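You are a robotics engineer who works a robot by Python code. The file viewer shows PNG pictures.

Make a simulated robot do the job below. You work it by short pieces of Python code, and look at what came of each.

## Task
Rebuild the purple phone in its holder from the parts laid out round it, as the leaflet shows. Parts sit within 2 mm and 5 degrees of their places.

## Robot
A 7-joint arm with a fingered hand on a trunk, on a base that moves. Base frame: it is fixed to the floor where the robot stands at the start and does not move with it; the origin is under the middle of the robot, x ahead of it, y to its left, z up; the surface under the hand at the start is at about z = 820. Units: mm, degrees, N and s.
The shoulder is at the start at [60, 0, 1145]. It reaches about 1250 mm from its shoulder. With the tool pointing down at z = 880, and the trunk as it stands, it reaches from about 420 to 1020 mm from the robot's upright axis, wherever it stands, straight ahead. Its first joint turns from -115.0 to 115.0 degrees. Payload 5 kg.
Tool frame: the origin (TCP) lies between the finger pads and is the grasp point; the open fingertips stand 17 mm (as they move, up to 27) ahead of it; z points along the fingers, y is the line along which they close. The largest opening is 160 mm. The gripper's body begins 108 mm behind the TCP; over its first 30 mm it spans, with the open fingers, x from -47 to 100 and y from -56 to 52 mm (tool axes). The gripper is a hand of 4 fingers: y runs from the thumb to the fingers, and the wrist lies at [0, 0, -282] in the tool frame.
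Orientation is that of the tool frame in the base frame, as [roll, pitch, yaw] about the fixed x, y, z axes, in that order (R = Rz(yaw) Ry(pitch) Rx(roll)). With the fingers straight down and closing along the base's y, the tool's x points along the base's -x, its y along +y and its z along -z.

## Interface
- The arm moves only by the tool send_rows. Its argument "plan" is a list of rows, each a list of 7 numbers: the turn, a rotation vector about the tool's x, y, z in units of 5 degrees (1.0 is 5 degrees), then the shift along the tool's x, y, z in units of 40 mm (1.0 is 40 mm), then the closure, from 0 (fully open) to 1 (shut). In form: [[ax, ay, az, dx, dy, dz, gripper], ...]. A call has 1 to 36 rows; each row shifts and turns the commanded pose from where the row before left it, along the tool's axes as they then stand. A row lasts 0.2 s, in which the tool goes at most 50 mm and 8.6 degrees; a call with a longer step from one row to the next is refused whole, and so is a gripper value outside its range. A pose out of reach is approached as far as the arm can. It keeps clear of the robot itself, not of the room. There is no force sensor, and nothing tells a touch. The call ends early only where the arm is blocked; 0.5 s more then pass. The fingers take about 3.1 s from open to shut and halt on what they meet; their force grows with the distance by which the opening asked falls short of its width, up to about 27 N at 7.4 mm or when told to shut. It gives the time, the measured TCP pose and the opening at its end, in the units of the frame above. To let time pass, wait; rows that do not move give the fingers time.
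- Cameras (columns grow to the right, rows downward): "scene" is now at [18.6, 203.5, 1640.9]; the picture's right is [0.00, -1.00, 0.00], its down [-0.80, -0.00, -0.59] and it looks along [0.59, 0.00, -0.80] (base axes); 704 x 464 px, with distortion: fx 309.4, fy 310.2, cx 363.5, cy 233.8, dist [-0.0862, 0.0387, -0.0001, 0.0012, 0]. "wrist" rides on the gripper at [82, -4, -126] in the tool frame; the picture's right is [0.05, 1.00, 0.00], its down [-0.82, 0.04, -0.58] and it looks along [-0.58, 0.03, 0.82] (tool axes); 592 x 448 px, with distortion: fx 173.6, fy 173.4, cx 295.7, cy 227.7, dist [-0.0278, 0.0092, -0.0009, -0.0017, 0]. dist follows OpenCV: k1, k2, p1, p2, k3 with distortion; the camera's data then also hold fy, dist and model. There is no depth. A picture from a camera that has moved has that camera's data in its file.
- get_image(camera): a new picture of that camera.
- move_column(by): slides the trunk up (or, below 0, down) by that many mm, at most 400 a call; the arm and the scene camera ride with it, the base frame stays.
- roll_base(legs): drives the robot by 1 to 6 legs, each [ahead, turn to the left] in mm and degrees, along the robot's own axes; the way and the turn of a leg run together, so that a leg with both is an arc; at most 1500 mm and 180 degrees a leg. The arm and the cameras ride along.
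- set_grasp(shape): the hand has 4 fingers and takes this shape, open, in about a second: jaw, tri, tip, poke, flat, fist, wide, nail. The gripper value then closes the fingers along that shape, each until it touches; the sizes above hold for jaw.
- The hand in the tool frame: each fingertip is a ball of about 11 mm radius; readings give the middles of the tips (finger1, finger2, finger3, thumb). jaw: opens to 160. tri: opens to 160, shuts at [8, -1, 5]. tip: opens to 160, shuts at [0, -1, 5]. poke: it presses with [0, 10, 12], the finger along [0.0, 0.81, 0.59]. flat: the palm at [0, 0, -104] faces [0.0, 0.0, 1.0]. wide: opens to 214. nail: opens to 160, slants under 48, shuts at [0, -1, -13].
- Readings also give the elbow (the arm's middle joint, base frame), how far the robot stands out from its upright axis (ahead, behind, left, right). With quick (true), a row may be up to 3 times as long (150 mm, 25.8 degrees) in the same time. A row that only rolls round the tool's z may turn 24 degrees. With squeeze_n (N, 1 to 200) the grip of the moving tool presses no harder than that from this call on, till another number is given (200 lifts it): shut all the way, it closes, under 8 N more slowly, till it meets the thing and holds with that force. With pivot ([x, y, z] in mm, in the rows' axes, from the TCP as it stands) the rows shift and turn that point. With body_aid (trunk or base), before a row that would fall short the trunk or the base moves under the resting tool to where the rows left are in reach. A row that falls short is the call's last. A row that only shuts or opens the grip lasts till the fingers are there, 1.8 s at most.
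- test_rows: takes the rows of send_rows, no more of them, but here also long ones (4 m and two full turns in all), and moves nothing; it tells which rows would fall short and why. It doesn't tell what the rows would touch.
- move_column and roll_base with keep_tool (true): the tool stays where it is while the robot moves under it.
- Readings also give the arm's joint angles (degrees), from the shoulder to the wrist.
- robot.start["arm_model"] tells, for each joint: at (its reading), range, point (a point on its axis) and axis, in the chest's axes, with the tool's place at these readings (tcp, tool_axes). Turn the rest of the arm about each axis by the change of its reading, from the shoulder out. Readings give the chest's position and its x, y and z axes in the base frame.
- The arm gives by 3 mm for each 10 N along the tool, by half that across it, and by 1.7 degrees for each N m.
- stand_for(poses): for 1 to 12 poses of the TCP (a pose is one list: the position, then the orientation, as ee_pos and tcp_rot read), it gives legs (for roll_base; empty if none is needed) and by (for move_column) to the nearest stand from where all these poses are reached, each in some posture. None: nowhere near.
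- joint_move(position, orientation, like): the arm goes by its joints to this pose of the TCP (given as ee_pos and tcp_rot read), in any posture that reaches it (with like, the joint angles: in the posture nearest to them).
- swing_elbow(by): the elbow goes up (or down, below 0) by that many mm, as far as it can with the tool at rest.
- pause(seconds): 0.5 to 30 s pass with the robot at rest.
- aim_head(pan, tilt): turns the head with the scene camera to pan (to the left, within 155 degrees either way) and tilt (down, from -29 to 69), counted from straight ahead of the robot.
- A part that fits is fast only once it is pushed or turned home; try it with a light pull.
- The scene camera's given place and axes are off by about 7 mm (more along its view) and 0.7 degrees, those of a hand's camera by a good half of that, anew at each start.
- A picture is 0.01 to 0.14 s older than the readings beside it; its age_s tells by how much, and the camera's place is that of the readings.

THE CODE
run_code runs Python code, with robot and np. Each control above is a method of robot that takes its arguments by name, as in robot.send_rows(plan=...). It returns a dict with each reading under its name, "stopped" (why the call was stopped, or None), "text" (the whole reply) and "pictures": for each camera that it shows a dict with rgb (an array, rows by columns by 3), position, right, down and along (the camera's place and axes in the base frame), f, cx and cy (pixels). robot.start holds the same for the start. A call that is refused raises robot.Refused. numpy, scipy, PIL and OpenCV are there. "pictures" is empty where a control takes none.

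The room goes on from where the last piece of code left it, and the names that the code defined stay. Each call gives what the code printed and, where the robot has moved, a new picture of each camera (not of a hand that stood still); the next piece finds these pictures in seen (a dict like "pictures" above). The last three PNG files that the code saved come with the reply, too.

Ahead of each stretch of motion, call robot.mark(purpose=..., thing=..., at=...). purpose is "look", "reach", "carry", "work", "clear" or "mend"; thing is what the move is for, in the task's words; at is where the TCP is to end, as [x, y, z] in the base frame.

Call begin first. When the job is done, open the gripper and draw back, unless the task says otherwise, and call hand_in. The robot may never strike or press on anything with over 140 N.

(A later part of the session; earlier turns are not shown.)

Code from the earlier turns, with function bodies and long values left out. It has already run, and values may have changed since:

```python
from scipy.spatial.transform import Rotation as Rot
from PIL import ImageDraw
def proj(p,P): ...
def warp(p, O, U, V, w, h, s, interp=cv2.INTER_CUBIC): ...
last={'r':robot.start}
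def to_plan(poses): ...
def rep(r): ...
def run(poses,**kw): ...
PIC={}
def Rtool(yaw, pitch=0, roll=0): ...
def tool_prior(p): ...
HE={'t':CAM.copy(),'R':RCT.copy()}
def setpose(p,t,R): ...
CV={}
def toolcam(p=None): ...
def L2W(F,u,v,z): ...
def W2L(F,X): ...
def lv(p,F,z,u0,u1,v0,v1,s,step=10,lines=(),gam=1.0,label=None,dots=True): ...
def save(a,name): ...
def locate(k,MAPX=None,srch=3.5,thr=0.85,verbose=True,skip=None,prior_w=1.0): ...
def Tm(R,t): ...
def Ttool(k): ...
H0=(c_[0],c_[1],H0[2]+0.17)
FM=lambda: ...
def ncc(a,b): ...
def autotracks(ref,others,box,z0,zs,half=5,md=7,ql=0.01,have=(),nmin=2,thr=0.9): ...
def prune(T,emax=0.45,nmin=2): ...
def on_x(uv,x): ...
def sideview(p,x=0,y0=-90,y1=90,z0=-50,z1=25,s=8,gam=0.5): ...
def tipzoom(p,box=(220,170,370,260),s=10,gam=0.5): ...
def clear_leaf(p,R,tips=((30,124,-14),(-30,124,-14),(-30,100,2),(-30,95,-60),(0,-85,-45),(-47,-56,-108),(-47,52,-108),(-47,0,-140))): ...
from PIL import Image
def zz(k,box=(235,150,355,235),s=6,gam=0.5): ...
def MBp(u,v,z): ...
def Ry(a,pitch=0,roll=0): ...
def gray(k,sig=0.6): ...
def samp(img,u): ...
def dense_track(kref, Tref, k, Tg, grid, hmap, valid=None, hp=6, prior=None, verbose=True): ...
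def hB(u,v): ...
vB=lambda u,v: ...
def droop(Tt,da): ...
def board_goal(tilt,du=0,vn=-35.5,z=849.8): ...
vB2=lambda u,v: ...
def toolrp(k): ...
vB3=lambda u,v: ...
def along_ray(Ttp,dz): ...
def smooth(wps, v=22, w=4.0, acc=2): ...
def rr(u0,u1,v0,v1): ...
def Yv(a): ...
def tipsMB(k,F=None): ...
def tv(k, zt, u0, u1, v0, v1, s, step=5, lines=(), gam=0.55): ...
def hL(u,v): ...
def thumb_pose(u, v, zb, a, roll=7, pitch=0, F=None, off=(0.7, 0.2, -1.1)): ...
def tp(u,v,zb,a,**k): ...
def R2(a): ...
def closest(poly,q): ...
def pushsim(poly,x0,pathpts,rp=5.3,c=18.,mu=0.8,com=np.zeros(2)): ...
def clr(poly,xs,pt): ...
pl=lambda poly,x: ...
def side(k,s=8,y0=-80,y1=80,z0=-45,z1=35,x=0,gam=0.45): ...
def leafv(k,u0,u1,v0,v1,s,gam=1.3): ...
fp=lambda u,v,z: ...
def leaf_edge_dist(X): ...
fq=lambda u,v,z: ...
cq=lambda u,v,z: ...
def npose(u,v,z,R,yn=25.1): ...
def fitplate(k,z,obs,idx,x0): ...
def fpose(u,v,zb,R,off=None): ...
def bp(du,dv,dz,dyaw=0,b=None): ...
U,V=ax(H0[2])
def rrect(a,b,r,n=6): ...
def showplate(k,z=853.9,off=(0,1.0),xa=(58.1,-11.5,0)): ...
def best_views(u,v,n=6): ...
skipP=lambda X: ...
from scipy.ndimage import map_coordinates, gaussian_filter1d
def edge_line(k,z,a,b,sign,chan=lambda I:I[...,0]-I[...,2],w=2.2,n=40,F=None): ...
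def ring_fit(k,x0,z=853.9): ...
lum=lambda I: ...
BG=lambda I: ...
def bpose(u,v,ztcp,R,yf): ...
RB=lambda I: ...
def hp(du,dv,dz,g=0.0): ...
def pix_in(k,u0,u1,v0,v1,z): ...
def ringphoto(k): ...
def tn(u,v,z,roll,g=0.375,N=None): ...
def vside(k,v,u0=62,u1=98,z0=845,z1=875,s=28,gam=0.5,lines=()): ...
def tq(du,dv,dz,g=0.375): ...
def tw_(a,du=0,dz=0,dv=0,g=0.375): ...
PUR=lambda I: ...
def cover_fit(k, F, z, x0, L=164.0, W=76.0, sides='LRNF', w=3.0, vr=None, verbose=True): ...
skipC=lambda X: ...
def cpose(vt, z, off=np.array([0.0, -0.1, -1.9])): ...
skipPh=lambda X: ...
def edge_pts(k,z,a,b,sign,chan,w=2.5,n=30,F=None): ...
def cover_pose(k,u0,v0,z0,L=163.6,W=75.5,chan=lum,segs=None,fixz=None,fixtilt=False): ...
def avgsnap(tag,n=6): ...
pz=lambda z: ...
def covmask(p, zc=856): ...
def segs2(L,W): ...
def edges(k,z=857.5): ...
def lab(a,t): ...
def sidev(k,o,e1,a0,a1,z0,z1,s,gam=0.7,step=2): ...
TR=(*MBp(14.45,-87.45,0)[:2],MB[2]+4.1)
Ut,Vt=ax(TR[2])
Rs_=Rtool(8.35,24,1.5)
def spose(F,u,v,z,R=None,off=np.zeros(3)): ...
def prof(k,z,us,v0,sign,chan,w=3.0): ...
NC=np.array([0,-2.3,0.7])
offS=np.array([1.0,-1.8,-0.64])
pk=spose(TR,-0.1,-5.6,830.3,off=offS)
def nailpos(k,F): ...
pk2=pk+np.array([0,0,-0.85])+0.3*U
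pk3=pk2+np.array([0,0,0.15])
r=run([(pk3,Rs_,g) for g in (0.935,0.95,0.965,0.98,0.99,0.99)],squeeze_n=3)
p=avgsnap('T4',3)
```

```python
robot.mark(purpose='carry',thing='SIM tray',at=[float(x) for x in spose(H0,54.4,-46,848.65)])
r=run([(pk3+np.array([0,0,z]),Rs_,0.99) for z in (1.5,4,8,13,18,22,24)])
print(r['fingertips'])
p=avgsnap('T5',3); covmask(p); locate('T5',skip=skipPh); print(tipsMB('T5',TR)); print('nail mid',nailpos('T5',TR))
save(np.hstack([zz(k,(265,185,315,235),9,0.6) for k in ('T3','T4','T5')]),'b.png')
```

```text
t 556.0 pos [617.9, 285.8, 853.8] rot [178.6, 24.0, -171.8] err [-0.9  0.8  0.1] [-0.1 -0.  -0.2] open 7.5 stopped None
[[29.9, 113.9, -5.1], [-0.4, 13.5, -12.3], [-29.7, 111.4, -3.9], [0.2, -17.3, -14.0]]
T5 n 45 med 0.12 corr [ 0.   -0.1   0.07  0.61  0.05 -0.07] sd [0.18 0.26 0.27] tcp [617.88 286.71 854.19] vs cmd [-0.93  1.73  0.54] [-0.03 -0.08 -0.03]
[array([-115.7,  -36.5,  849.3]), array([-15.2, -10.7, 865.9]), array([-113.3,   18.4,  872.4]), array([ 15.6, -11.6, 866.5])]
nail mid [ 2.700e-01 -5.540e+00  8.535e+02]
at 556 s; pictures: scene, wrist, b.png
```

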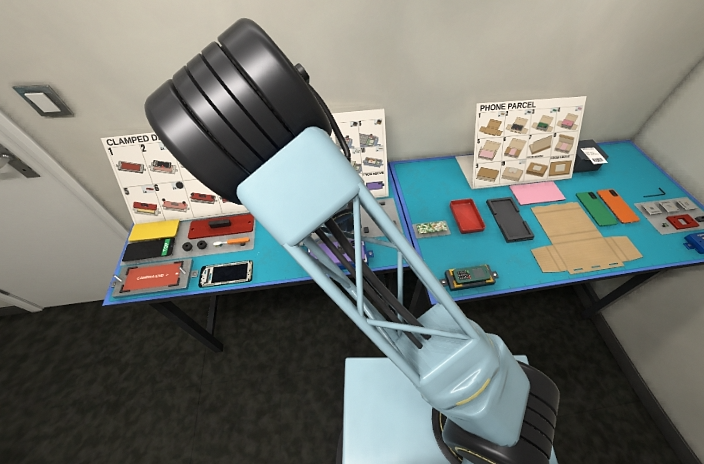

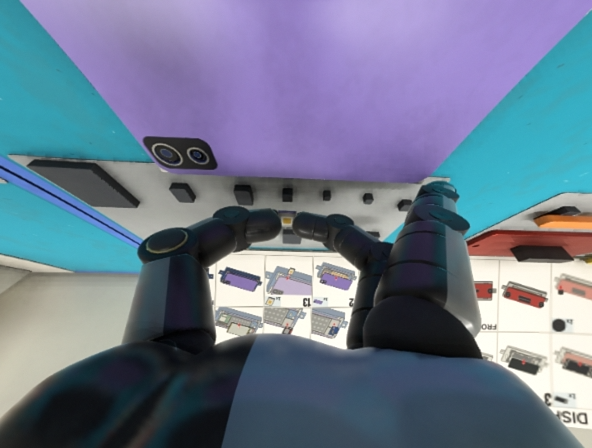

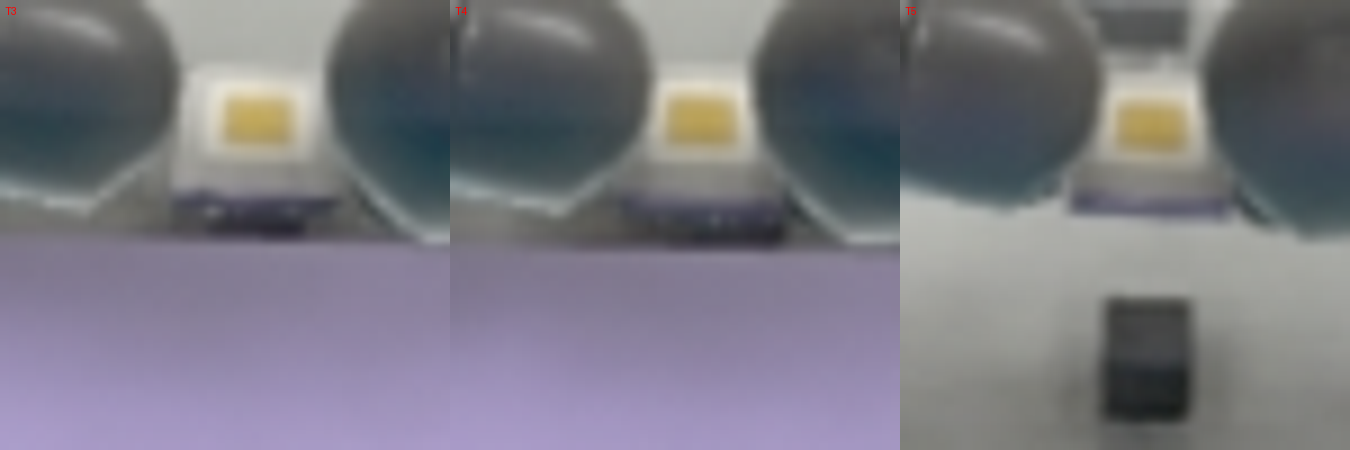

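```python
from scipy.ndimage import gaussian_filter
# reference texture of the tray (top view), tray coords: a across, s along (0 = centre), top face at h=0
S_=10; ref=np.mean([warp(CV[k],L2W(TR,-9,14,831.05),Ut,-Vt,18,28,S_).astype(float) for k in ('K8','K9','J3','K2','L3')],0)
A_,B_=np.meshgrid(np.arange(-5.5,5.51,0.25),np.arange(-11.4,11.0,0.2))
refv=np.stack([map_coordinates(ref[...,c],[(14-B_)*S_-.5,(A_+9)*S_-.5],order=1) for c in range(3)],-1)
tcam=toolcam()
T3t=Ttool('T3'); Rtr=np.c_[Ut,Vt,[0,0,1.]]
T0=np.linalg.inv(T3t)@Tm(Rtr,L2W(TR,0,0,831.05))      # tray in tool frame as it lay
piv=np.array([0,-5.3,-0.75])
def trayT(x):
    # x: da, ds, dh, pitch(nose up), yaw, roll
    R=Rot.from_euler('xzy',[x[3],x[4],x[5]],degrees=True).as_matrix()
    return T0@Tm(R,piv+np.array(x[:3])-R@piv)
def feats(I): return np.stack([(I[...,0]+I[...,1])/2-I[...,2], I.mean(-1)],-1)
def prof_k(k,x=np.zeros(6),a=2.5):
    c=setpose(PIC[k],HE['t'],HE['R']); ss=np.arange(-16,18,0.1); T=trayT(x); I=c['rgb'].astype(float); out=[]
    for s in ss:
        X=np.array([(T@np.r_[aa,s,0,1])[:3] for aa in np.linspace(-a,a,7)]); uv=proj(c,X)
        out.append([map_coordinates(I[...,ch],[uv[:,1],uv[:,0]],order=3,prefilter=True).mean() for ch in range(3)]) if False else out.append(uv)
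    uv=np.array(out); pr=np.stack([map_coordinates(I[...,ch],[uv[...,1].ravel(),uv[...,0].ravel()],order=3).reshape(len(ss),-1).mean(1) for ch in range(3)],-1)
    return ss,pr
def edgeat(ss,y,s0,sign,w=2.0):
    g=np.clip(sign*np.gradient(y),0,None)**2
    for _ in range(3):
        m=np.abs(ss-s0)<w; s0=(g[m]@ss[m])/g[m].sum()
    return round(float(s0),2)
def trayedges(k,x=np.zeros(6)):
    ss,pr=prof_k(k,x); B=pr[:,2]; L=pr.mean(1); Y=(pr[:,0]+pr[:,1])/2-pr[:,2]
    return dict(cap=edgeat(ss,pr[:,1],-10.3,1),card=edgeat(ss,pr[:,1],-4.8,1,1.5),g0=edgeat(ss,B,-2.3,-1),g1=edgeat(ss,B,7,1),c1=edgeat(ss,pr[:,1],9.5,-1,1.5),fr=edgeat(ss,L,12.3,-1,1.5))
for k in ('T3','T4','T5'): print(k,trayedges(k))
rp=ref[:,65:115].mean(1)[::-1]; sr=-14+(np.arange(len(rp))+.5)/S_
print('ref',dict(cap=edgeat(sr,rp[:,1],-10.3,1),card=edgeat(sr,rp[:,1],-4.8,1,1.5),g0=edgeat(sr,rp[:,2],-2.3,-1),g1=edgeat(sr,rp[:,2],7,1),c1=edgeat(sr,rp[:,1],9.5,-1,1.5),fr=edgeat(sr,rp.mean(1),12,-1,1.5)))
def tview(k,x=np.zeros(6),s=12,gam=0.7,a=14,s0=-18,s1=26):
    c=setpose(PIC[k],HE['t'],HE['R']); T=trayT(x)
    im=warp(c,(T@np.r_[-a,s1,0,1])[:3],T[:3,0],-T[:3,1],2*a,s1-s0,s); im=Image.fromarray((255*(im/255.)**gam).astype(np.uint8)); d=ImageDraw.Draw(im)
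    f=lambda p,q:((p+a)*s,(s1-q)*s)
    for q in range(-15,s1,5): d.text((2,f(0,q)[1]-5),str(q),fill='red'); d.line([f(-a+2,q),f(-a+3,q)],fill='red')
    for ln in (rr(-7.1,7.1,-10.6,11.8),rr(-3.5,3.5,-2.4,6.8)): d.line([f(*q) for q in ln],fill=(0,255,0))
    d.text((30,4),k,fill='yellow'); return np.array(im)
save(np.hstack([tview(k) for k in ('T3','T4','T5')]),'a.png')
```

```text
T3 {'cap': -10.9, 'card': -5.11, 'g0': -2.16, 'g1': 6.35, 'c1': 10.17, 'fr': 11.52}
T4 {'cap': -11.67, 'card': -5.37, 'g0': -2.44, 'g1': 6.51, 'c1': 9.99, 'fr': 13.15}
T5 {'cap': -11.52, 'card': -5.93, 'g0': -3.27, 'g1': 5.27, 'c1': 10.74, 'fr': 11.39}
ref {'cap': -10.36, 'card': -5.1, 'g0': -2.66, 'g1': 6.49, 'c1': 8.98, 'fr': 11.94}
at 556 s; pictures: a.png
```

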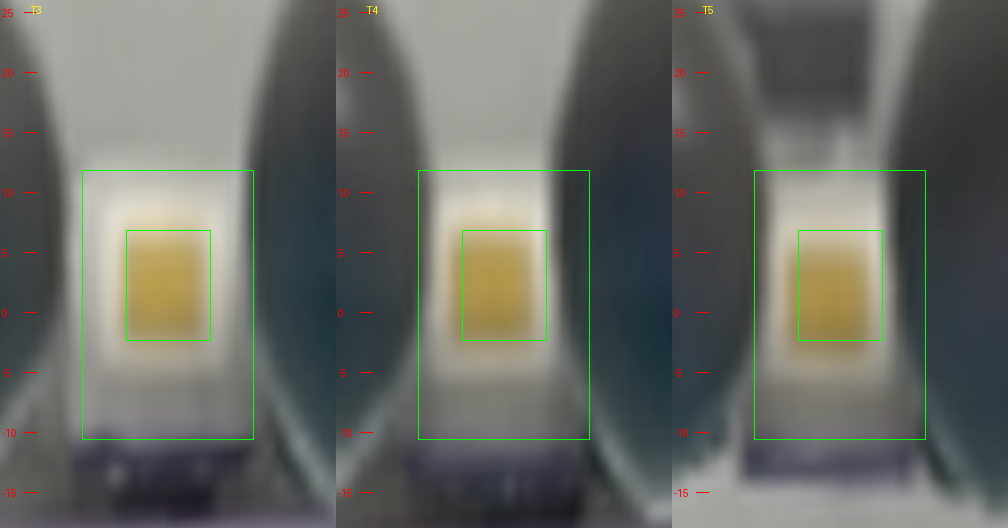

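```python
Ri=Rtool(8.6,25.5,2.2)
offI=np.array([0.3,-1.5,-0.8])
pI=spose(H0,54.9,-60.5,848.6,Ri,offI)
wps=[(spose(H0,10,74,877,Rs_,offI),Rs_,0.99),(spose(H0,30,10,882,Ri,offI),Ri,0.99),(spose(H0,52,-56,878,Ri,offI),Ri,0.99),(spose(H0,54.9,-65,858,Ri,offI),Ri,0.99),(spose(H0,54.9,-64,849.5,Ri,offI),Ri,0.99),(pI,Ri,0.99)]
P=smooth(wps,v=15,w=3,acc=3)
for p_,R_,g_ in P:
    print([np.round(W2L(H0,p_+R_@np.array(t))).tolist() for t in ((-15.8,-2,-6.5),(30,113,-5),(-30,111,-4))])
print(robot.test_rows(plan=to_plan(P))['text'][:100])
```

```text
[[8.0, 96.0, 870.0], [-107.0, 53.0, 853.0], [-105.0, 109.0, 876.0]]
[[9.0, 93.0, 878.0], [-106.0, 51.0, 861.0], [-104.0, 106.0, 884.0]]
[[11.0, 88.0, 887.0], [-104.0, 46.0, 870.0], [-102.0, 101.0, 894.0]]
[[13.0, 79.0, 891.0], [-102.0, 37.0, 873.0], [-100.0, 92.0, 897.0]]
[[17.0, 67.0, 892.0], [-98.0, 24.0, 875.0], [-96.0, 79.0, 899.0]]
[[22.0, 52.0, 893.0], [-93.0, 10.0, 876.0], [-91.0, 64.0, 901.0]]
[[26.0, 37.0, 894.0], [-88.0, -6.0, 877.0], [-87.0, 49.0, 902.0]]
[[31.0, 22.0, 895.0], [-84.0, -21.0, 877.0], [-82.0, 34.0, 902.0]]
[[36.0, 8.0, 894.0], [-79.0, -35.0, 877.0], [-77.0, 20.0, 902.0]]
[[41.0, -7.0, 894.0], [-74.0, -50.0, 877.0], [-72.0, 5.0, 902.0]]
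[[46.0, -22.0, 893.0], [-69.0, -65.0, 876.0], [-67.0, -10.0, 901.0]]
[[50.0, -35.0, 892.0], [-65.0, -78.0, 875.0], [-63.0, -23.0, 900.0]]
[[53.0, -45.0, 891.0], [-61.0, -88.0, 873.0], [-60.0, -33.0, 898.0]]
[[56.0, -52.0, 880.0], [-59.0, -95.0, 862.0], [-57.0, -40.0, 887.0]]
[[56.0, -54.0, 868.0], [-58.0, -97.0, 851.0], [-57.0, -42.0, 876.0]]
[[56.0, -52.0, 862.0], [-58.0, -95.0, 845.0], [-57.0, -41.0, 869.0]]
[[56.0, -49.0, 861.0], [-58.0, -92.0, 844.0], [-57.0, -38.0, 869.0]]
would fall short: row 14 (row 14: joint 4 at its end (1 is at the shoulder); short by 7.0 mm and 0.0
at 556 s; pictures: scene, wrist
```

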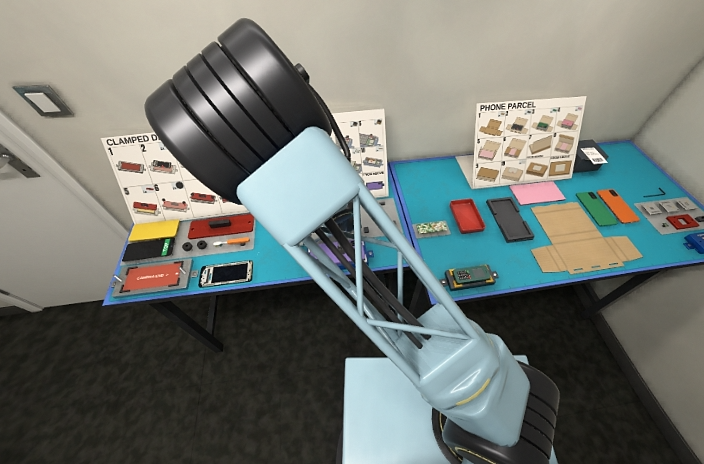

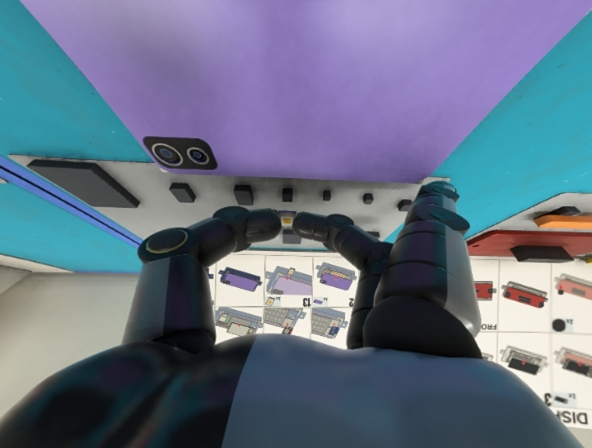

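```python
robot.mark(purpose='carry',thing='SIM tray',at=[float(x) for x in pI])
r=robot.move_column(by=140,keep_tool=True); last['r']=r; rep(r); print(r['joint angles'],r['chest position'],r['fingertips'])
p=avgsnap('T6',3); print(trayedges('T6'))
print(robot.test_rows(plan=to_plan(P))['text'][:400])
```

```text
t 558.6 pos [616.9, 286.2, 852.8] rot [178.6, 24.1, -171.6] err [-1.9  1.2 -0.9] [-0.1 -0.1  0. ] open 7.5 stopped None
[-66.3, 63.0, -41.3, 121.5, -50.0, -28.0, 2.9] [-0.7, 1.9, 1283.2] [[29.9, 113.9, -5.1], [-0.4, 13.5, -12.3], [-29.7, 111.4, -3.9], [0.2, -17.3, -14.0]]
{'cap': -11.57, 'card': -6.15, 'g0': -3.47, 'g1': 4.87, 'c1': 9.29, 'fr': 10.33}
every row is in reach
fingertips at the last pose, as now bent (base frame): [[433.0, 324.0, 844.0], [474.0, 230.0, 860.0], [488.0, 330.0, 869.0], [478.0, 199.0, 861.0]]
at 559 s; pictures: scene, wrist
```

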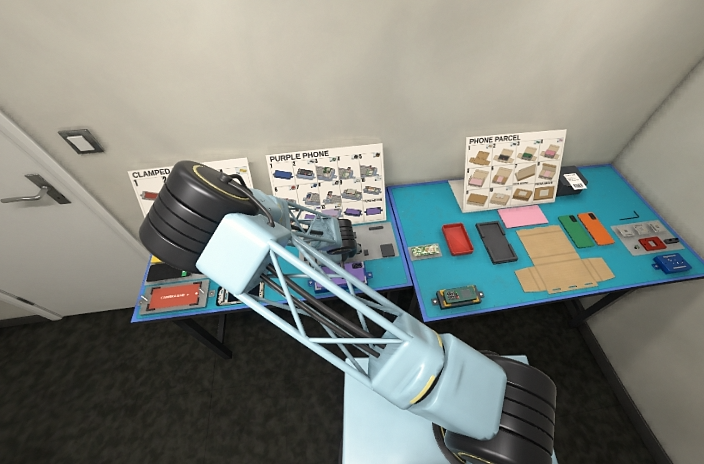

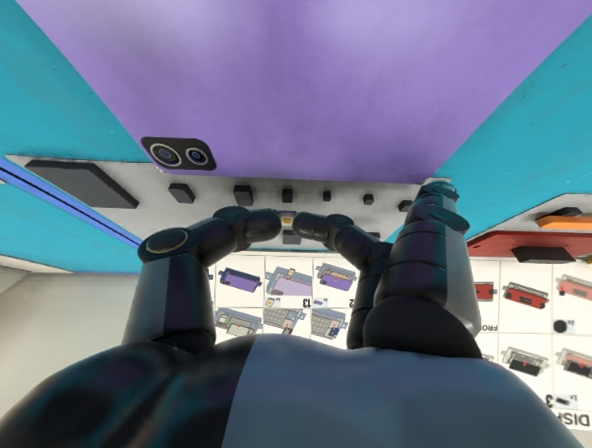

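```python
offI=np.array([1.0,-1.5,0.7])
pI=spose(H0,54.9,-60.0,849.3,Ri,offI)
wps=[(spose(H0,10,74,877,Rs_,offI),Rs_,0.99),(spose(H0,30,10,882,Ri,offI),Ri,0.99),(spose(H0,52,-55,878,Ri,offI),Ri,0.99),(spose(H0,54.9,-64,859,Ri,offI),Ri,0.99),(spose(H0,54.9,-63,850.3,Ri,offI),Ri,0.99),(pI,Ri,0.99)]
P=smooth(wps,v=15,w=3,acc=3)
r=run(P); print(r['fingertips'],r['joint angles'])
p=avgsnap('T7',6); covmask(p); Xs,us=locate('T7',skip=skipPh); print(tipsMB('T7',H0)); print('nail mid',nailpos('T7',H0))
print(trayedges('T7'))
save(zz('T7',(245,185,335,255),14,0.6),'b.png')
save(np.hstack([tview(k) for k in ('T3','T5','T6','T7')]),'a.png')
```

```text
t 562.4 pos [482.7, 217.3, 852.1] rot [178.1, 25.6, -171.2] err [-0.2  1.5  1.4] [-0.3 -0.1  0.1] open 7.4 stopped None
[[29.9, 113.9, -5.1], [-0.4, 13.5, -12.3], [-29.7, 111.4, -3.9], [0.2, -17.3, -14.0]] [-77.7, 68.4, -44.7, 141.4, -30.2, -45.8, -9.2]
T7 n 71 med 0.13 corr [ 0.06  0.06  0.02 -0.29 -0.08 -0.24] sd [0.33 0.44 0.52] tcp [481.88 217.02 851.52] vs cmd [-1.02  1.19  0.81] [-0.26 -0.    0.05]
[array([-60.5, -92. , 846.7]), array([ 39.9, -65.6, 863.2]), array([-58.4, -37.6, 871.2]), array([ 70.7, -66.2, 863.5])]
nail mid [ 55.2  -60.06 850.82]
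{'cap': -11.87, 'card': -6.54, 'g0': -3.59, 'g1': 4.13, 'c1': 9.45, 'fr': 10.57}
at 562 s; pictures: scene, wrist, b.png, a.png
```

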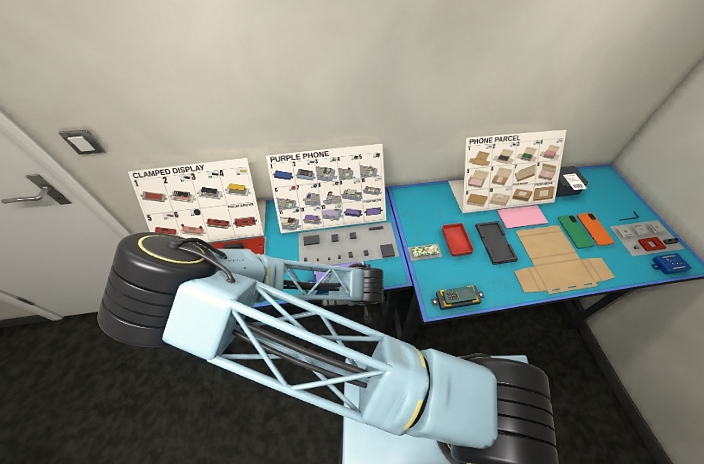

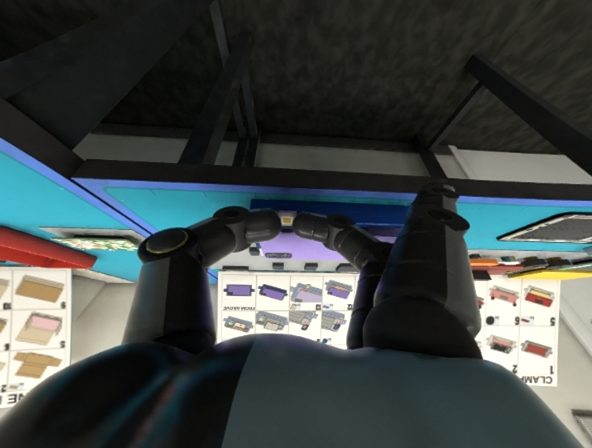

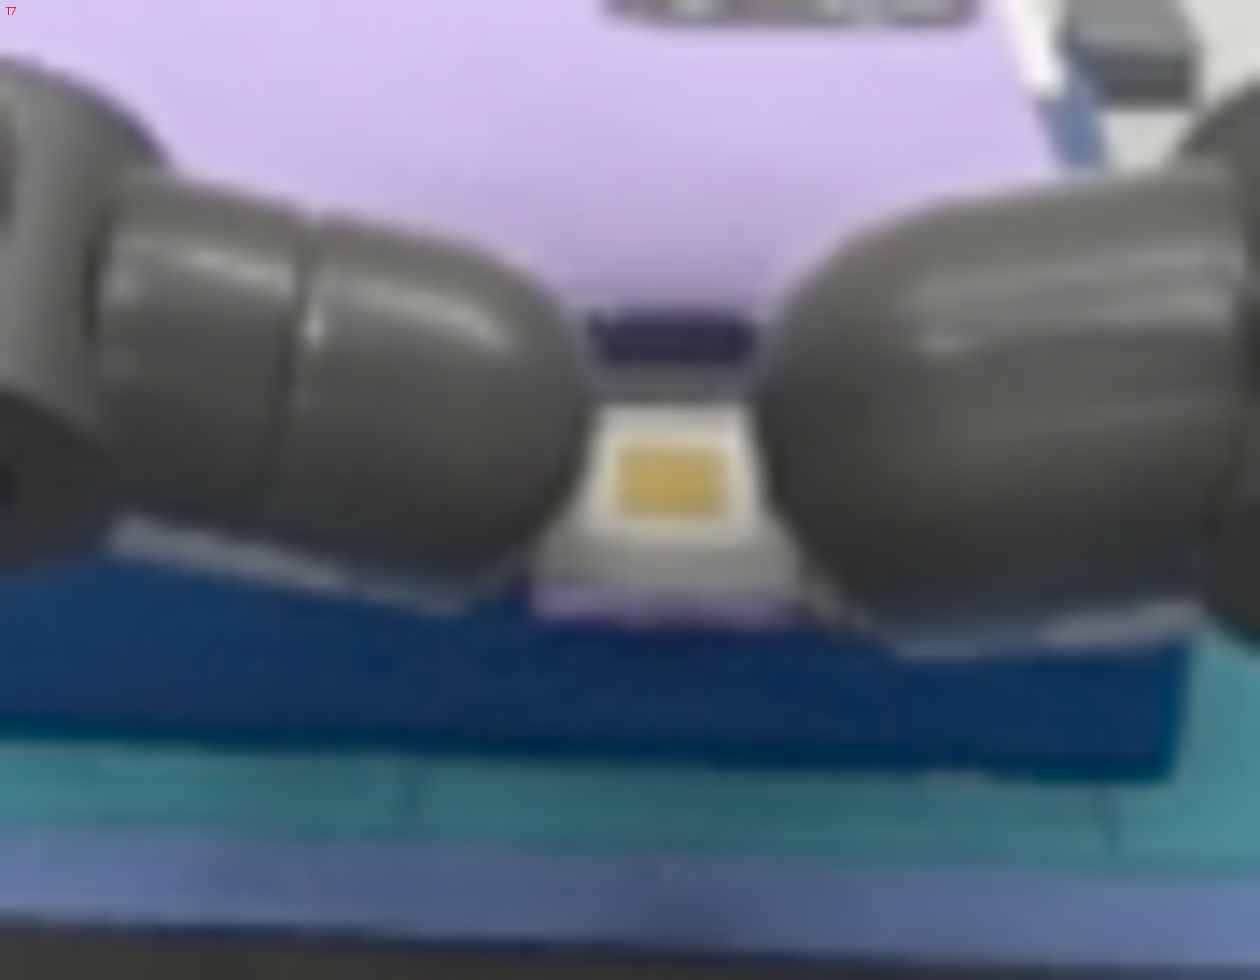

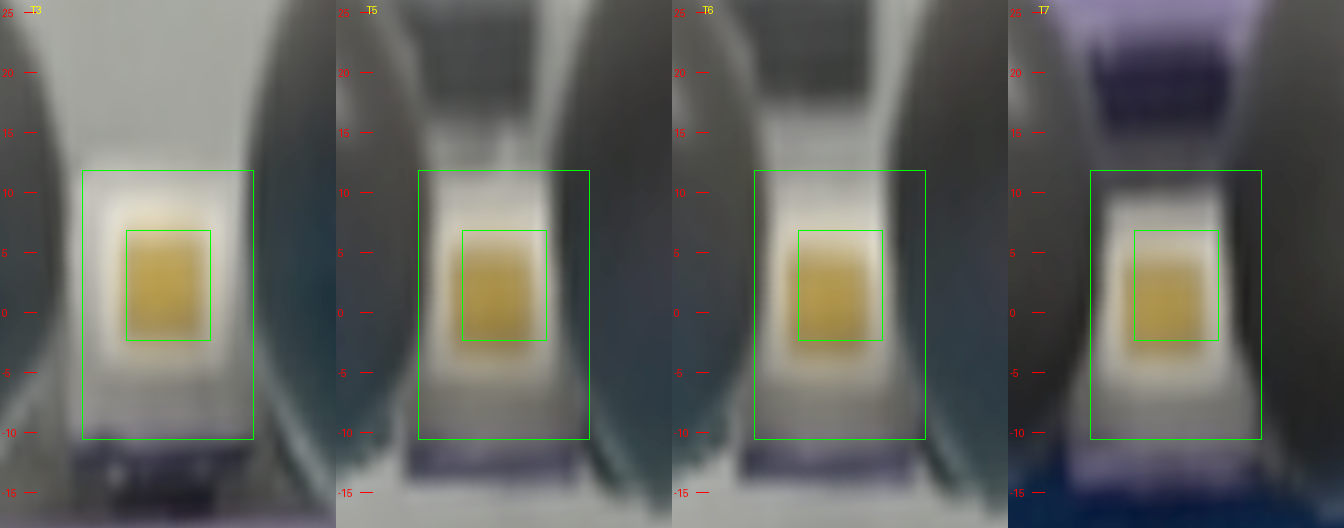

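```python
def wallprof(k,u0,u1,vw=-37.0,zs=np.arange(840,862,0.1)):
    c=CV[k]; I=c['rgb'].astype(float); us=np.linspace(u0,u1,9)
    uv=proj(c,np.array([L2W(H0,u,vw,z) for z in zs for u in us]))
    return zs,np.stack([map_coordinates(I[...,ch],[uv[:,1],uv[:,0]],order=3).reshape(len(zs),-1).mean(1) for ch in range(3)],-1)
zs,pr=wallprof('T7',52.5,57)
for z,q in list(zip(zs,pr))[::4]:
    if 843<z<858: print(round(z,1),np.round(q).astype(int))
print('cam',W2L(H0,CV['T7']['position']))
save(np.vstack([vside('T7',-37.0,-10,100,822,870,12,gam=0.55),vside('T7',-37.0,40,70,840,858,44,gam=0.55)[:,:1320]]),'a.png')
print(np.round([W2L(H0,X) for X in Xs if X[2]<851 and W2L(H0,X)[1]<120]))
```

```text
843.2 [143 119  61]
843.6 [144 122  70]
844.0 [150 131  85]
844.4 [159 143 104]
844.8 [166 153 121]
845.2 [166 156 130]
845.6 [159 151 131]
846.0 [148 143 128]
846.4 [138 135 124]
846.8 [128 125 118]
847.2 [112 110 106]
847.6 [90 88 86]
848.0 [66 64 64]
848.4 [48 47 48]
848.8 [42 41 43]
849.2 [43 41 45]
849.6 [44 43 47]
850.0 [42 41 45]
850.4 [37 36 42]
850.8 [30 29 36]
851.2 [24 22 31]
851.6 [19 17 27]
852.0 [17 15 27]
852.4 [18 16 29]
852.8 [19 17 31]
853.2 [19 17 32]
853.6 [20 17 33]
854.0 [23 20 37]
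854.4 [30 26 45]
854.8 [40 35 57]
855.2 [55 49 73]
855.6 [71 64 92]
856.0 [ 87  78 109]
856.4 [ 98  87 122]
856.8 [105  94 132]
857.2 [111  99 140]
857.6 [117 104 147]
cam [  55.84496035 -185.8338946   931.22272365]
[]
at 562 s; pictures: a.png
```

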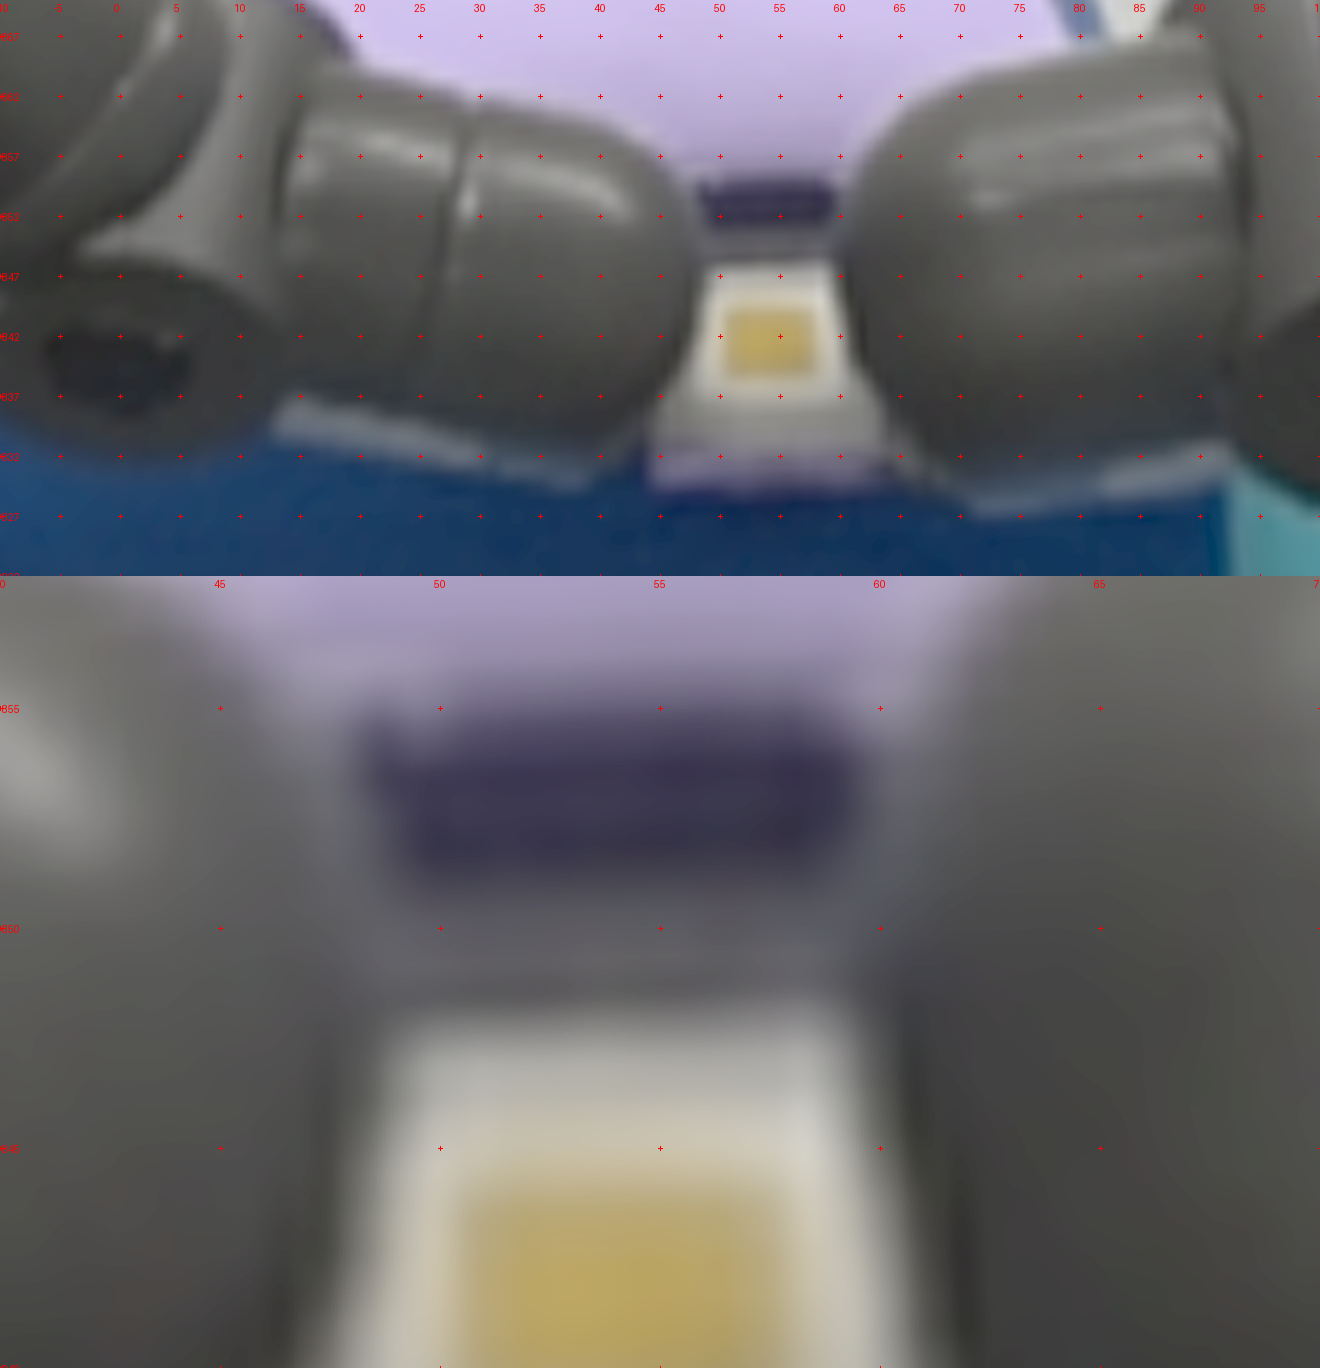

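```python
def wedge(k,u0,u1,z0,sign,ch=1,w=1.6):
    zs,pr=wallprof(k,u0,u1,zs=np.arange(826,862,0.1)); return edgeat(zs,pr[:,ch],z0,sign,w)
def uedge(k,z0,z1,u0,sign,ch=2,w=1.8):
    c=CV[k]; I=c['rgb'].astype(float)[...,ch]; us=np.arange(u0-5,u0+5,0.1); zs=np.linspace(z0,z1,7)
    uv=proj(c,np.array([L2W(H0,u,-37,z) for u in us for z in zs])); pr=map_coordinates(I,[uv[:,1],uv[:,0]],order=3).reshape(len(us),-1).mean(1)
    return edgeat(us,pr,u0,sign,w)
k='T7'
for a,b in ((50.8,52.8),(53.2,55.2),(55.6,57.6)):
    print((a,b),'cover',wedge(k,a,b,855.5,1),'slot top',wedge(k,a,b,850.8,-1,w=1.2),'front',wedge(k,a,b,847.6,-1),'g1',wedge(k,a,b,844.3,1,2),'g0',wedge(k,a,b,838.8,-1,2),'card',wedge(k,a,b,836.9,1,1,1.2))
for a,b in ((46,50),(52,56),(58,61)): print('cap bottom',wedge(k,a,b,829.3,1,0))
for z0,z1 in ((842.3,843.5),(839.5,840.7)): print('gold sides',uedge(k,z0,z1,50.4,-1),uedge(k,z0,z1,58,1))
print('cap sides',uedge(k,830,832,44,1,0),uedge(k,830,832,63.5,-1,0))
for k in ('T3','T4','T5','T6','T7'):
    c=setpose(PIC[k],HE['t'],HE['R']); T=trayT(np.zeros(6)); I=c['rgb'].astype(float); out=[]
    for (s0,s1,ch,sg,a0) in ((2,4,2,-1,3.5),(-2,0,2,-1,3.5)):
        aa=np.arange(-9,9,0.1); uv=proj(c,np.array([(T@np.r_[a,s,0,1])[:3] for a in aa for s in np.linspace(s0,s1,5)]))
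        pr=map_coordinates(I[...,ch],[uv[:,1],uv[:,0]],order=3).reshape(len(aa),-1).mean(1)
        l,r_=edgeat(aa,pr,-a0-.7,sg),edgeat(aa,pr,a0-.7,-sg); out.append((round((l+r_)/2,2),round(r_-l,2)))
    print(k,out)
```

```text
(50.8, 52.8) cover 855.28 slot top 850.76 front 847.52 g1 844.16 g0 838.62 card 836.51
(53.2, 55.2) cover 855.43 slot top 850.82 front 847.56 g1 844.19 g0 838.65 card 836.39
(55.6, 57.6) cover 855.45 slot top 850.86 front 847.54 g1 844.21 g0 838.7 card 836.34
cap bottom 829.76
cap bottom 829.84
cap bottom 829.74
gold sides 50.47 57.8
gold sides 50.35 58.03
cap sides 44.38 62.48
T3 [(-0.36, 6.74), (-0.42, 6.71)]
T4 [(-1.06, 6.63), (-1.02, 6.7)]
T5 [(-1.02, 6.57), (-0.97, 6.65)]
T6 [(-1.05, 6.55), (-1.0, 6.58)]
T7 [(-1.04, 6.51), (-0.98, 6.66)]
at 562 s; pictures: none, as the robot has not moved
```

```python
def check(k,n=4):
    p=avgsnap(k,n); covmask(p); locate(k,skip=skipPh,verbose=False); print('nail mid',nailpos(k,H0),'read',np.round(W2L(H0,tool_prior(p)[0]+tool_prior(p)[1]@NC),2),trayedges(k))
    c=CV[k]; T=Ttool(k)@trayT(np.zeros(6))
    def zp(s):
        X=(T@np.r_[-1,s,0,1])[:3]; a=W2L(H0,c['position']); b=W2L(H0,X); return a[2]+(b[2]-a[2])*(-37-a[1])/(b[1]-a[1])
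    cov=wedge(k,52.5,56.5,855.4,1,w=1.4); fr=wedge(k,52.5,56.5,zp(9.5),-1); g1=wedge(k,52.5,56.5,zp(4.1),1,2); g0=wedge(k,52.5,56.5,zp(-3.6),-1,2)
    print('cover',cov,'front',fr,'below cover',round(cov-fr,2),'g1',g1,'g0',g0,'gold u',round((uedge(k,g0+1.5,g1-1.5,50.5,-1)+uedge(k,g0+1.5,g1-1.5,58,1))/2,2))
robot.mark(purpose='carry',thing='SIM tray',at=[float(x) for x in pI+14*V])
p1=pI+4.3*V+0.2*U
r=run([(pI+(p1-pI)*f,Ri,0.99) for f in (0.3,0.7,1.0)])
check('T8')
save(np.hstack([vside(k,-37.0,40,70,835,860,22,gam=0.55) for k in ('T7','T8')]),'a.png')
```

```text
t 563.2 pos [486.8, 218.6, 851.7] rot [178.1, 25.6, -171.2] err [-0.4  2.3  1. ] [-0.3 -0.1  0.1] open 7.4 stopped None
nail mid [ 54.83 -54.06 850.5 ] read [ 54.47 -55.15 851.28] {'cap': -11.76, 'card': -6.51, 'g0': -3.59, 'g1': 4.19, 'c1': 9.79, 'fr': 10.01}
cover 854.91 front 850.93 below cover 3.98 g1 847.45 g0 842.1 gold u 53.89
at 563 s; pictures: scene, wrist, a.png
```

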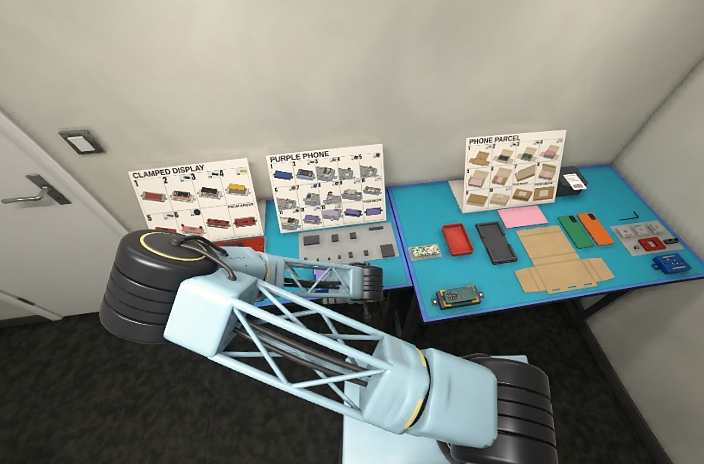

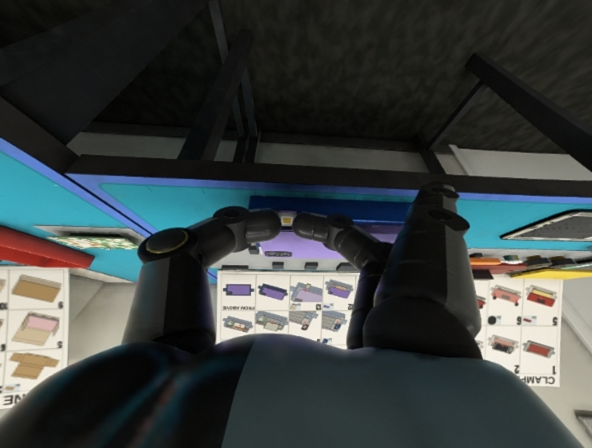

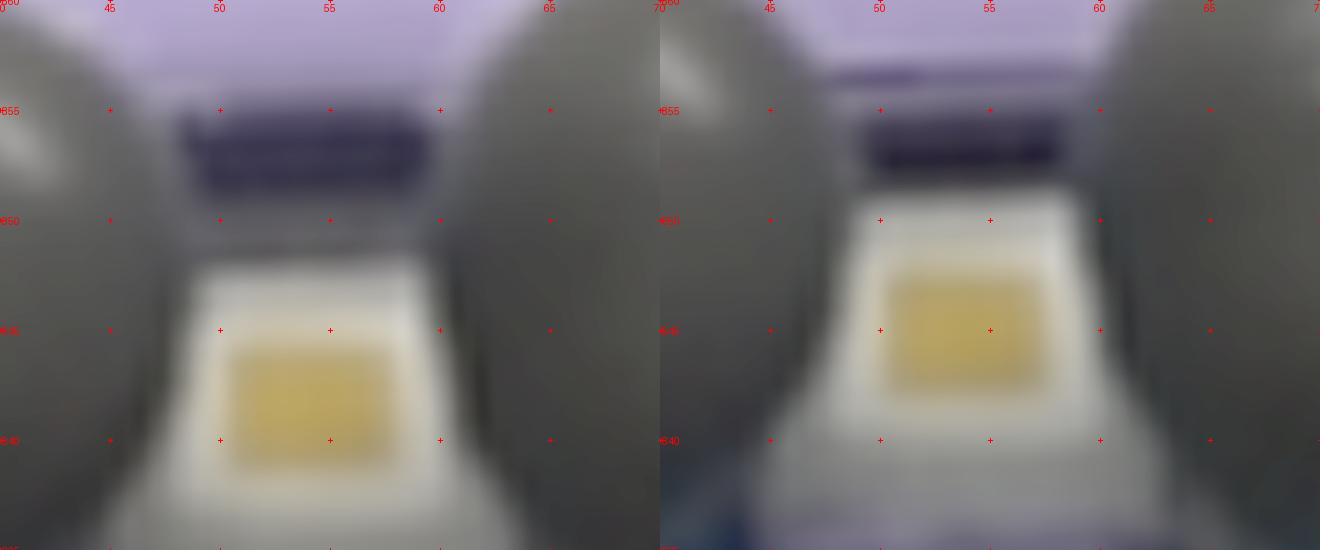

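```python
def rowedge(k,cols,r0f,sign,ch=1,w=3):
    I=PIC[k]['rgb'].astype(float)[...,ch]; out=[]
    for c_ in cols:
        r0=r0f(c_); rs=np.arange(r0-5,r0+5,0.05); pr=map_coordinates(I,[rs,np.full_like(rs,c_)],order=3)
        out.append(edgeat(rs,pr,r0,sign,w*0.7))
    return np.array(out)
import matplotlib
```

```text
Traceback (most recent call last):
  File "code342", line 7, in <module>
    import matplotlib
ModuleNotFoundError: No module named 'matplotlib'
at 563 s; pictures: none, as the robot has not moved
```

```python
def rowedge(k,cols,r0f,sign,ch=1,w=3):
    I=PIC[k]['rgb'].astype(float)[...,ch]; out=[]
    for c_ in cols:
        r0=r0f(c_); rs=np.arange(r0-5,r0+5,0.05); pr=map_coordinates(I,[rs,np.full_like(rs,c_)],order=3)
        out.append(edgeat(rs,pr,r0,sign,w*0.7))
    return np.array(out)
for k in ('T7','T8'):
    X=np.array([L2W(H0,u,-42,821) for u in np.linspace(-50,88,40)]); uv=proj(CV[k],X); o=np.argsort(uv[:,0]); f=lambda c_:np.interp(c_,uv[o,0],uv[o,1])
    cols=np.arange(256,376); e=rowedge(k,cols,f,-1); d=e-f(cols)
    print(k,'holder foot resid mean',d.mean().round(2),'sd',d.std().round(2)); print(np.round(e[:60],1))
    print(PIC[k]['rgb'][220:238,282:294,1])
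save(np.vstack([np.array(Image.fromarray((255*(PIC[k]['rgb']/255.)**0.55).astype(np.uint8)).crop((230,175,410,262)).resize((1260,609),Image.NEAREST).rotate(180)) for k in ('T7','T8')]),'a.png')
```

```text
T7 holder foot resid mean -0.96 sd 0.16
[198.5 198.5 198.5 198.5 198.5 198.6 198.6 198.6 198.9 199.2 199.2 199.3
 199.2 199.1 199.  199.1 199.  199.1 199.1 199.1 199.2 199.2 199.2 199.2
 199.2 199.3 199.4 199.3 199.5 199.4 199.4 199.5 199.6 199.6 199.6 199.6
 199.7 199.7 199.6 199.7 199.8 199.9 199.8 199.9 200.  200.1 200.2 200.1
 200.2 200.4 200.5 200.6 200.6 200.6 200.5 200.6 200.6 200.6 200.6 200.6]
[[153 127 115 114 114 117 118 117 126 154 127  60]
 [159 131 118 118 116 118 119 118 127 157 106  41]
 [165 144 130 126 124 124 124 123 132 154  98  36]
 [168 167 161 158 154 152 150 149 155 150  86  33]
 [140 140 140 141 140 141 141 142 142 121  62  29]
 [107 108 106 106 109 114 113 114 115  98  52  30]
 [ 53  53  49  46  48  50  46  46  48  47  39  32]
 [ 44  43  40  43  43  44  42  42  42  45  44  37]
 [ 32  32  31  33  34  34  34  34  34  36  42  42]
 [ 17  16  17  16  16  17  16  18  17  20  35  45]
 [ 14  16  17  16  17  18  17  17  18  18  33  50]
 [ 19  19  18  17  19  19  19  19  21  25  27  53]
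 [ 47  44  40  40  40  40  41  42  47  60  51  70]
 [ 82  81  79  78  78  79  80  79  82  92  96 100]
 [101  99  98  97  97  98  98  97  97  98  98  98]
 [109 109 109 110 109 109 110 110 111 111 112 112]
 [114 114 116 116 116 115 115 116 117 118 118 117]
 [123 122 124 124 123 123 124 124 125 124 124 123]]
T8 holder foot resid mean -0.64 sd 0.13
[194.9 195.1 195.2 195.2 195.2 195.3 195.6 195.7 195.7 195.7 195.4 195.5
 195.5 195.5 195.5 195.5 195.6 195.6 195.6 195.7 195.7 195.8 195.8 196.
 196.  196.  196.1 196.2 196.4 196.4 196.5 196.4 196.4 196.4 196.5 196.5
 196.5 196.5 196.6 196.6 196.6 196.7 196.6 196.7 196.7 196.9 197.  197.2
 197.4 197.  197.3 197.4 197.4 197.4 197.4 197.4 197.5 197.5 197.5 197.5]
[[149 122 110 110 110 111 114 113 123 152 124  59]
 [155 127 114 112 111 113 114 113 123 153 106  41]
 [160 138 122 119 116 116 115 113 124 150  96  36]
 [163 160 151 146 142 139 137 134 142 143  84  34]
 [143 144 139 135 133 133 133 132 134 118  62  31]
 [113 116 113 110 109 113 112 112 113  97  53  32]
 [ 44  43  42  40  40  43  42  42  44  42  41  34]
 [ 16  10  12  11  10  11  11  12  13  27  44  38]
 [ 16  12  16  14  13  14  14  14  14  22  40  40]
 [ 28  27  28  28  26  26  28  29  28  35  47  45]
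 [ 58  57  58  58  58  59  61  61  62  65  69  55]
 [ 61  59  58  57  56  56  55  44  43  45  48  55]
 [102 101 101 101 102 103 104 104 107 108 109 102]
 [106 104 104 105 106 108 107 108 110 111 110 115]
 [110 110 110 110 112 111 111 112 112 112 110 115]
 [117 116 116 116 116 116 116 114 116 115 114 114]
 [120 119 119 118 119 119 120 119 119 119 118 117]
 [124 123 124 122 122 123 122 123 122 120 120 120]]
at 563 s; pictures: a.png
```

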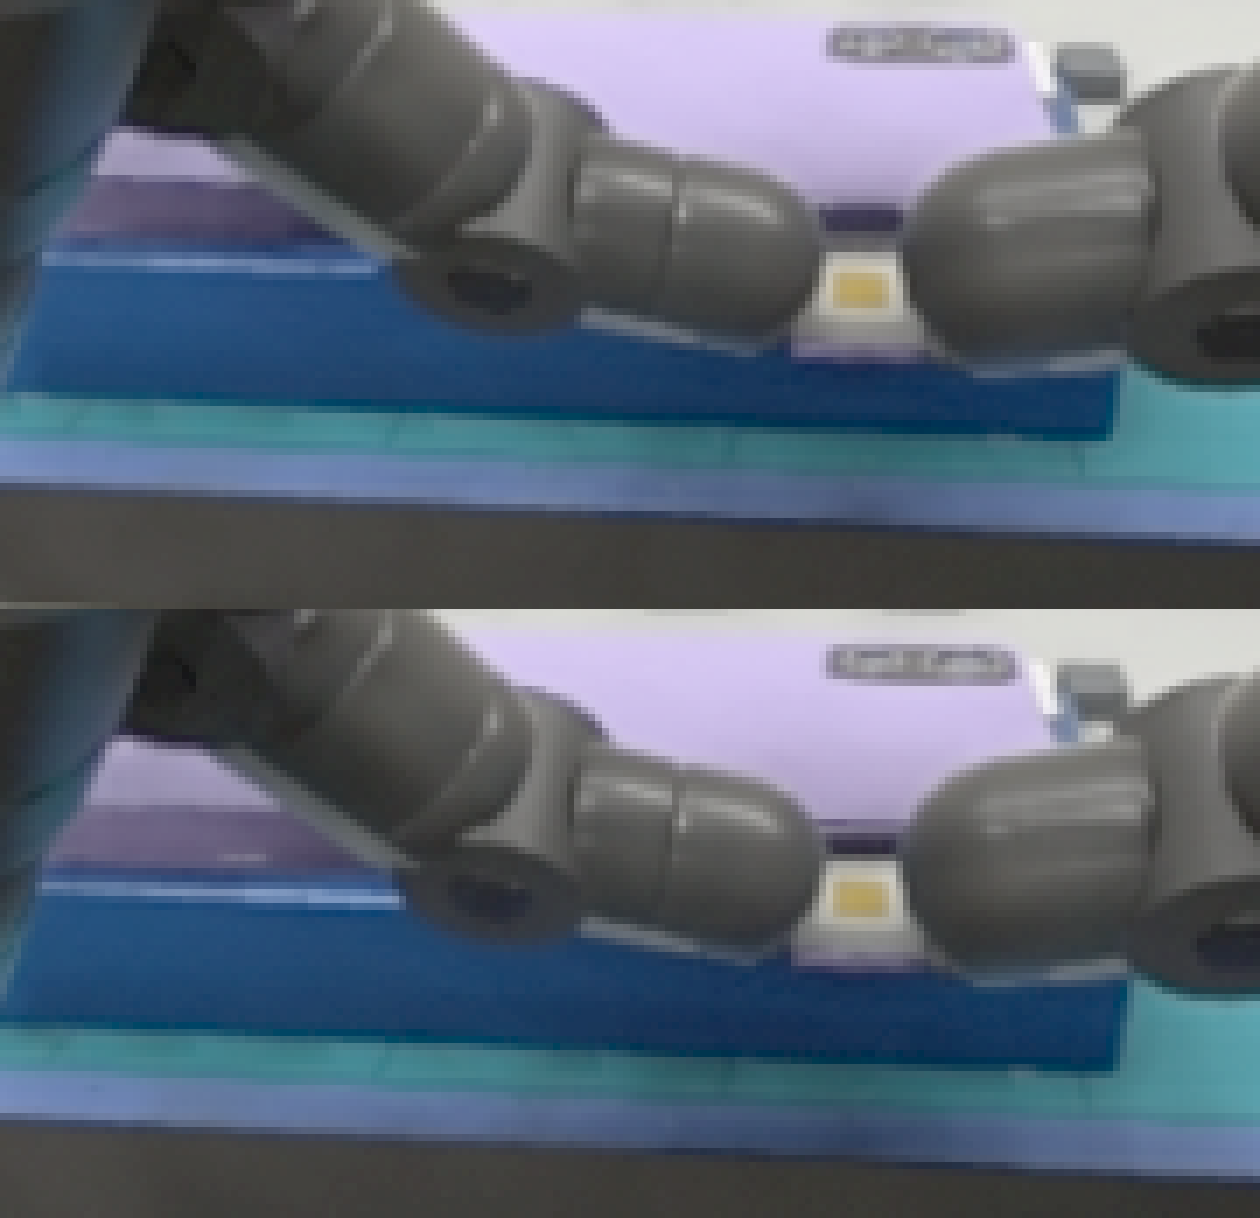

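```python
for k in ('T7','T8'):
    print(k)
    for a,b in ((-40,-30),(-30,-20),(-20,-12)):
        zs,pr=wallprof(k,a,b,zs=np.arange(810,862,0.1))
        print((a,b),'cover edge',edgeat(zs,pr[:,1],855,1,2),'wall foot',edgeat(zs,pr[:,0],846.3,1,1.5),'ledge line',round(float(zs[(zs>841)&(zs<845)][np.argmax(pr[(zs>841)&(zs<845),1])]),2),'holder foot',edgeat(zs,pr[:,1],824,-1,2))
    for a,b in ((0,20),(20,40),(45,65),(70,88)):
        zs,pr=wallprof(k,a,b,zs=np.arange(810,862,0.1)); print((a,b),'holder foot',edgeat(zs,pr[:,1],824,-1,2))
save(np.vstack([vside(k,-37.0,-50,100,820,866,9,gam=0.55) for k in ('T7','T8')]),'a.png')
```

```text
T7
code335:25: RuntimeWarning: invalid value encountered in scalar divide
  m=np.abs(ss-s0)<w; s0=(g[m]@ss[m])/g[m].sum()
(-40, -30) cover edge 855.73 wall foot 846.61 ledge line 842.1 holder foot nan
(-30, -20) cover edge nan wall foot 847.97 ledge line 842.0 holder foot 823.74
(-20, -12) cover edge 857.15 wall foot 844.63 ledge line 844.9 holder foot nan
(0, 20) holder foot 823.86
(20, 40) holder foot 824.46
(45, 65) holder foot 823.41
(70, 88) holder foot 825.49
T8
(-40, -30) cover edge 856.09 wall foot 846.74 ledge line 842.1 holder foot nan
(-30, -20) cover edge 855.68 wall foot 845.76 ledge line 842.1 holder foot 823.82
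(-20, -12) cover edge nan wall foot 847.8 ledge line 842.0 holder foot nan
(0, 20) holder foot 820.88
(20, 40) holder foot nan
(45, 65) holder foot 822.03
(70, 88) holder foot nan
at 563 s; pictures: a.png
```

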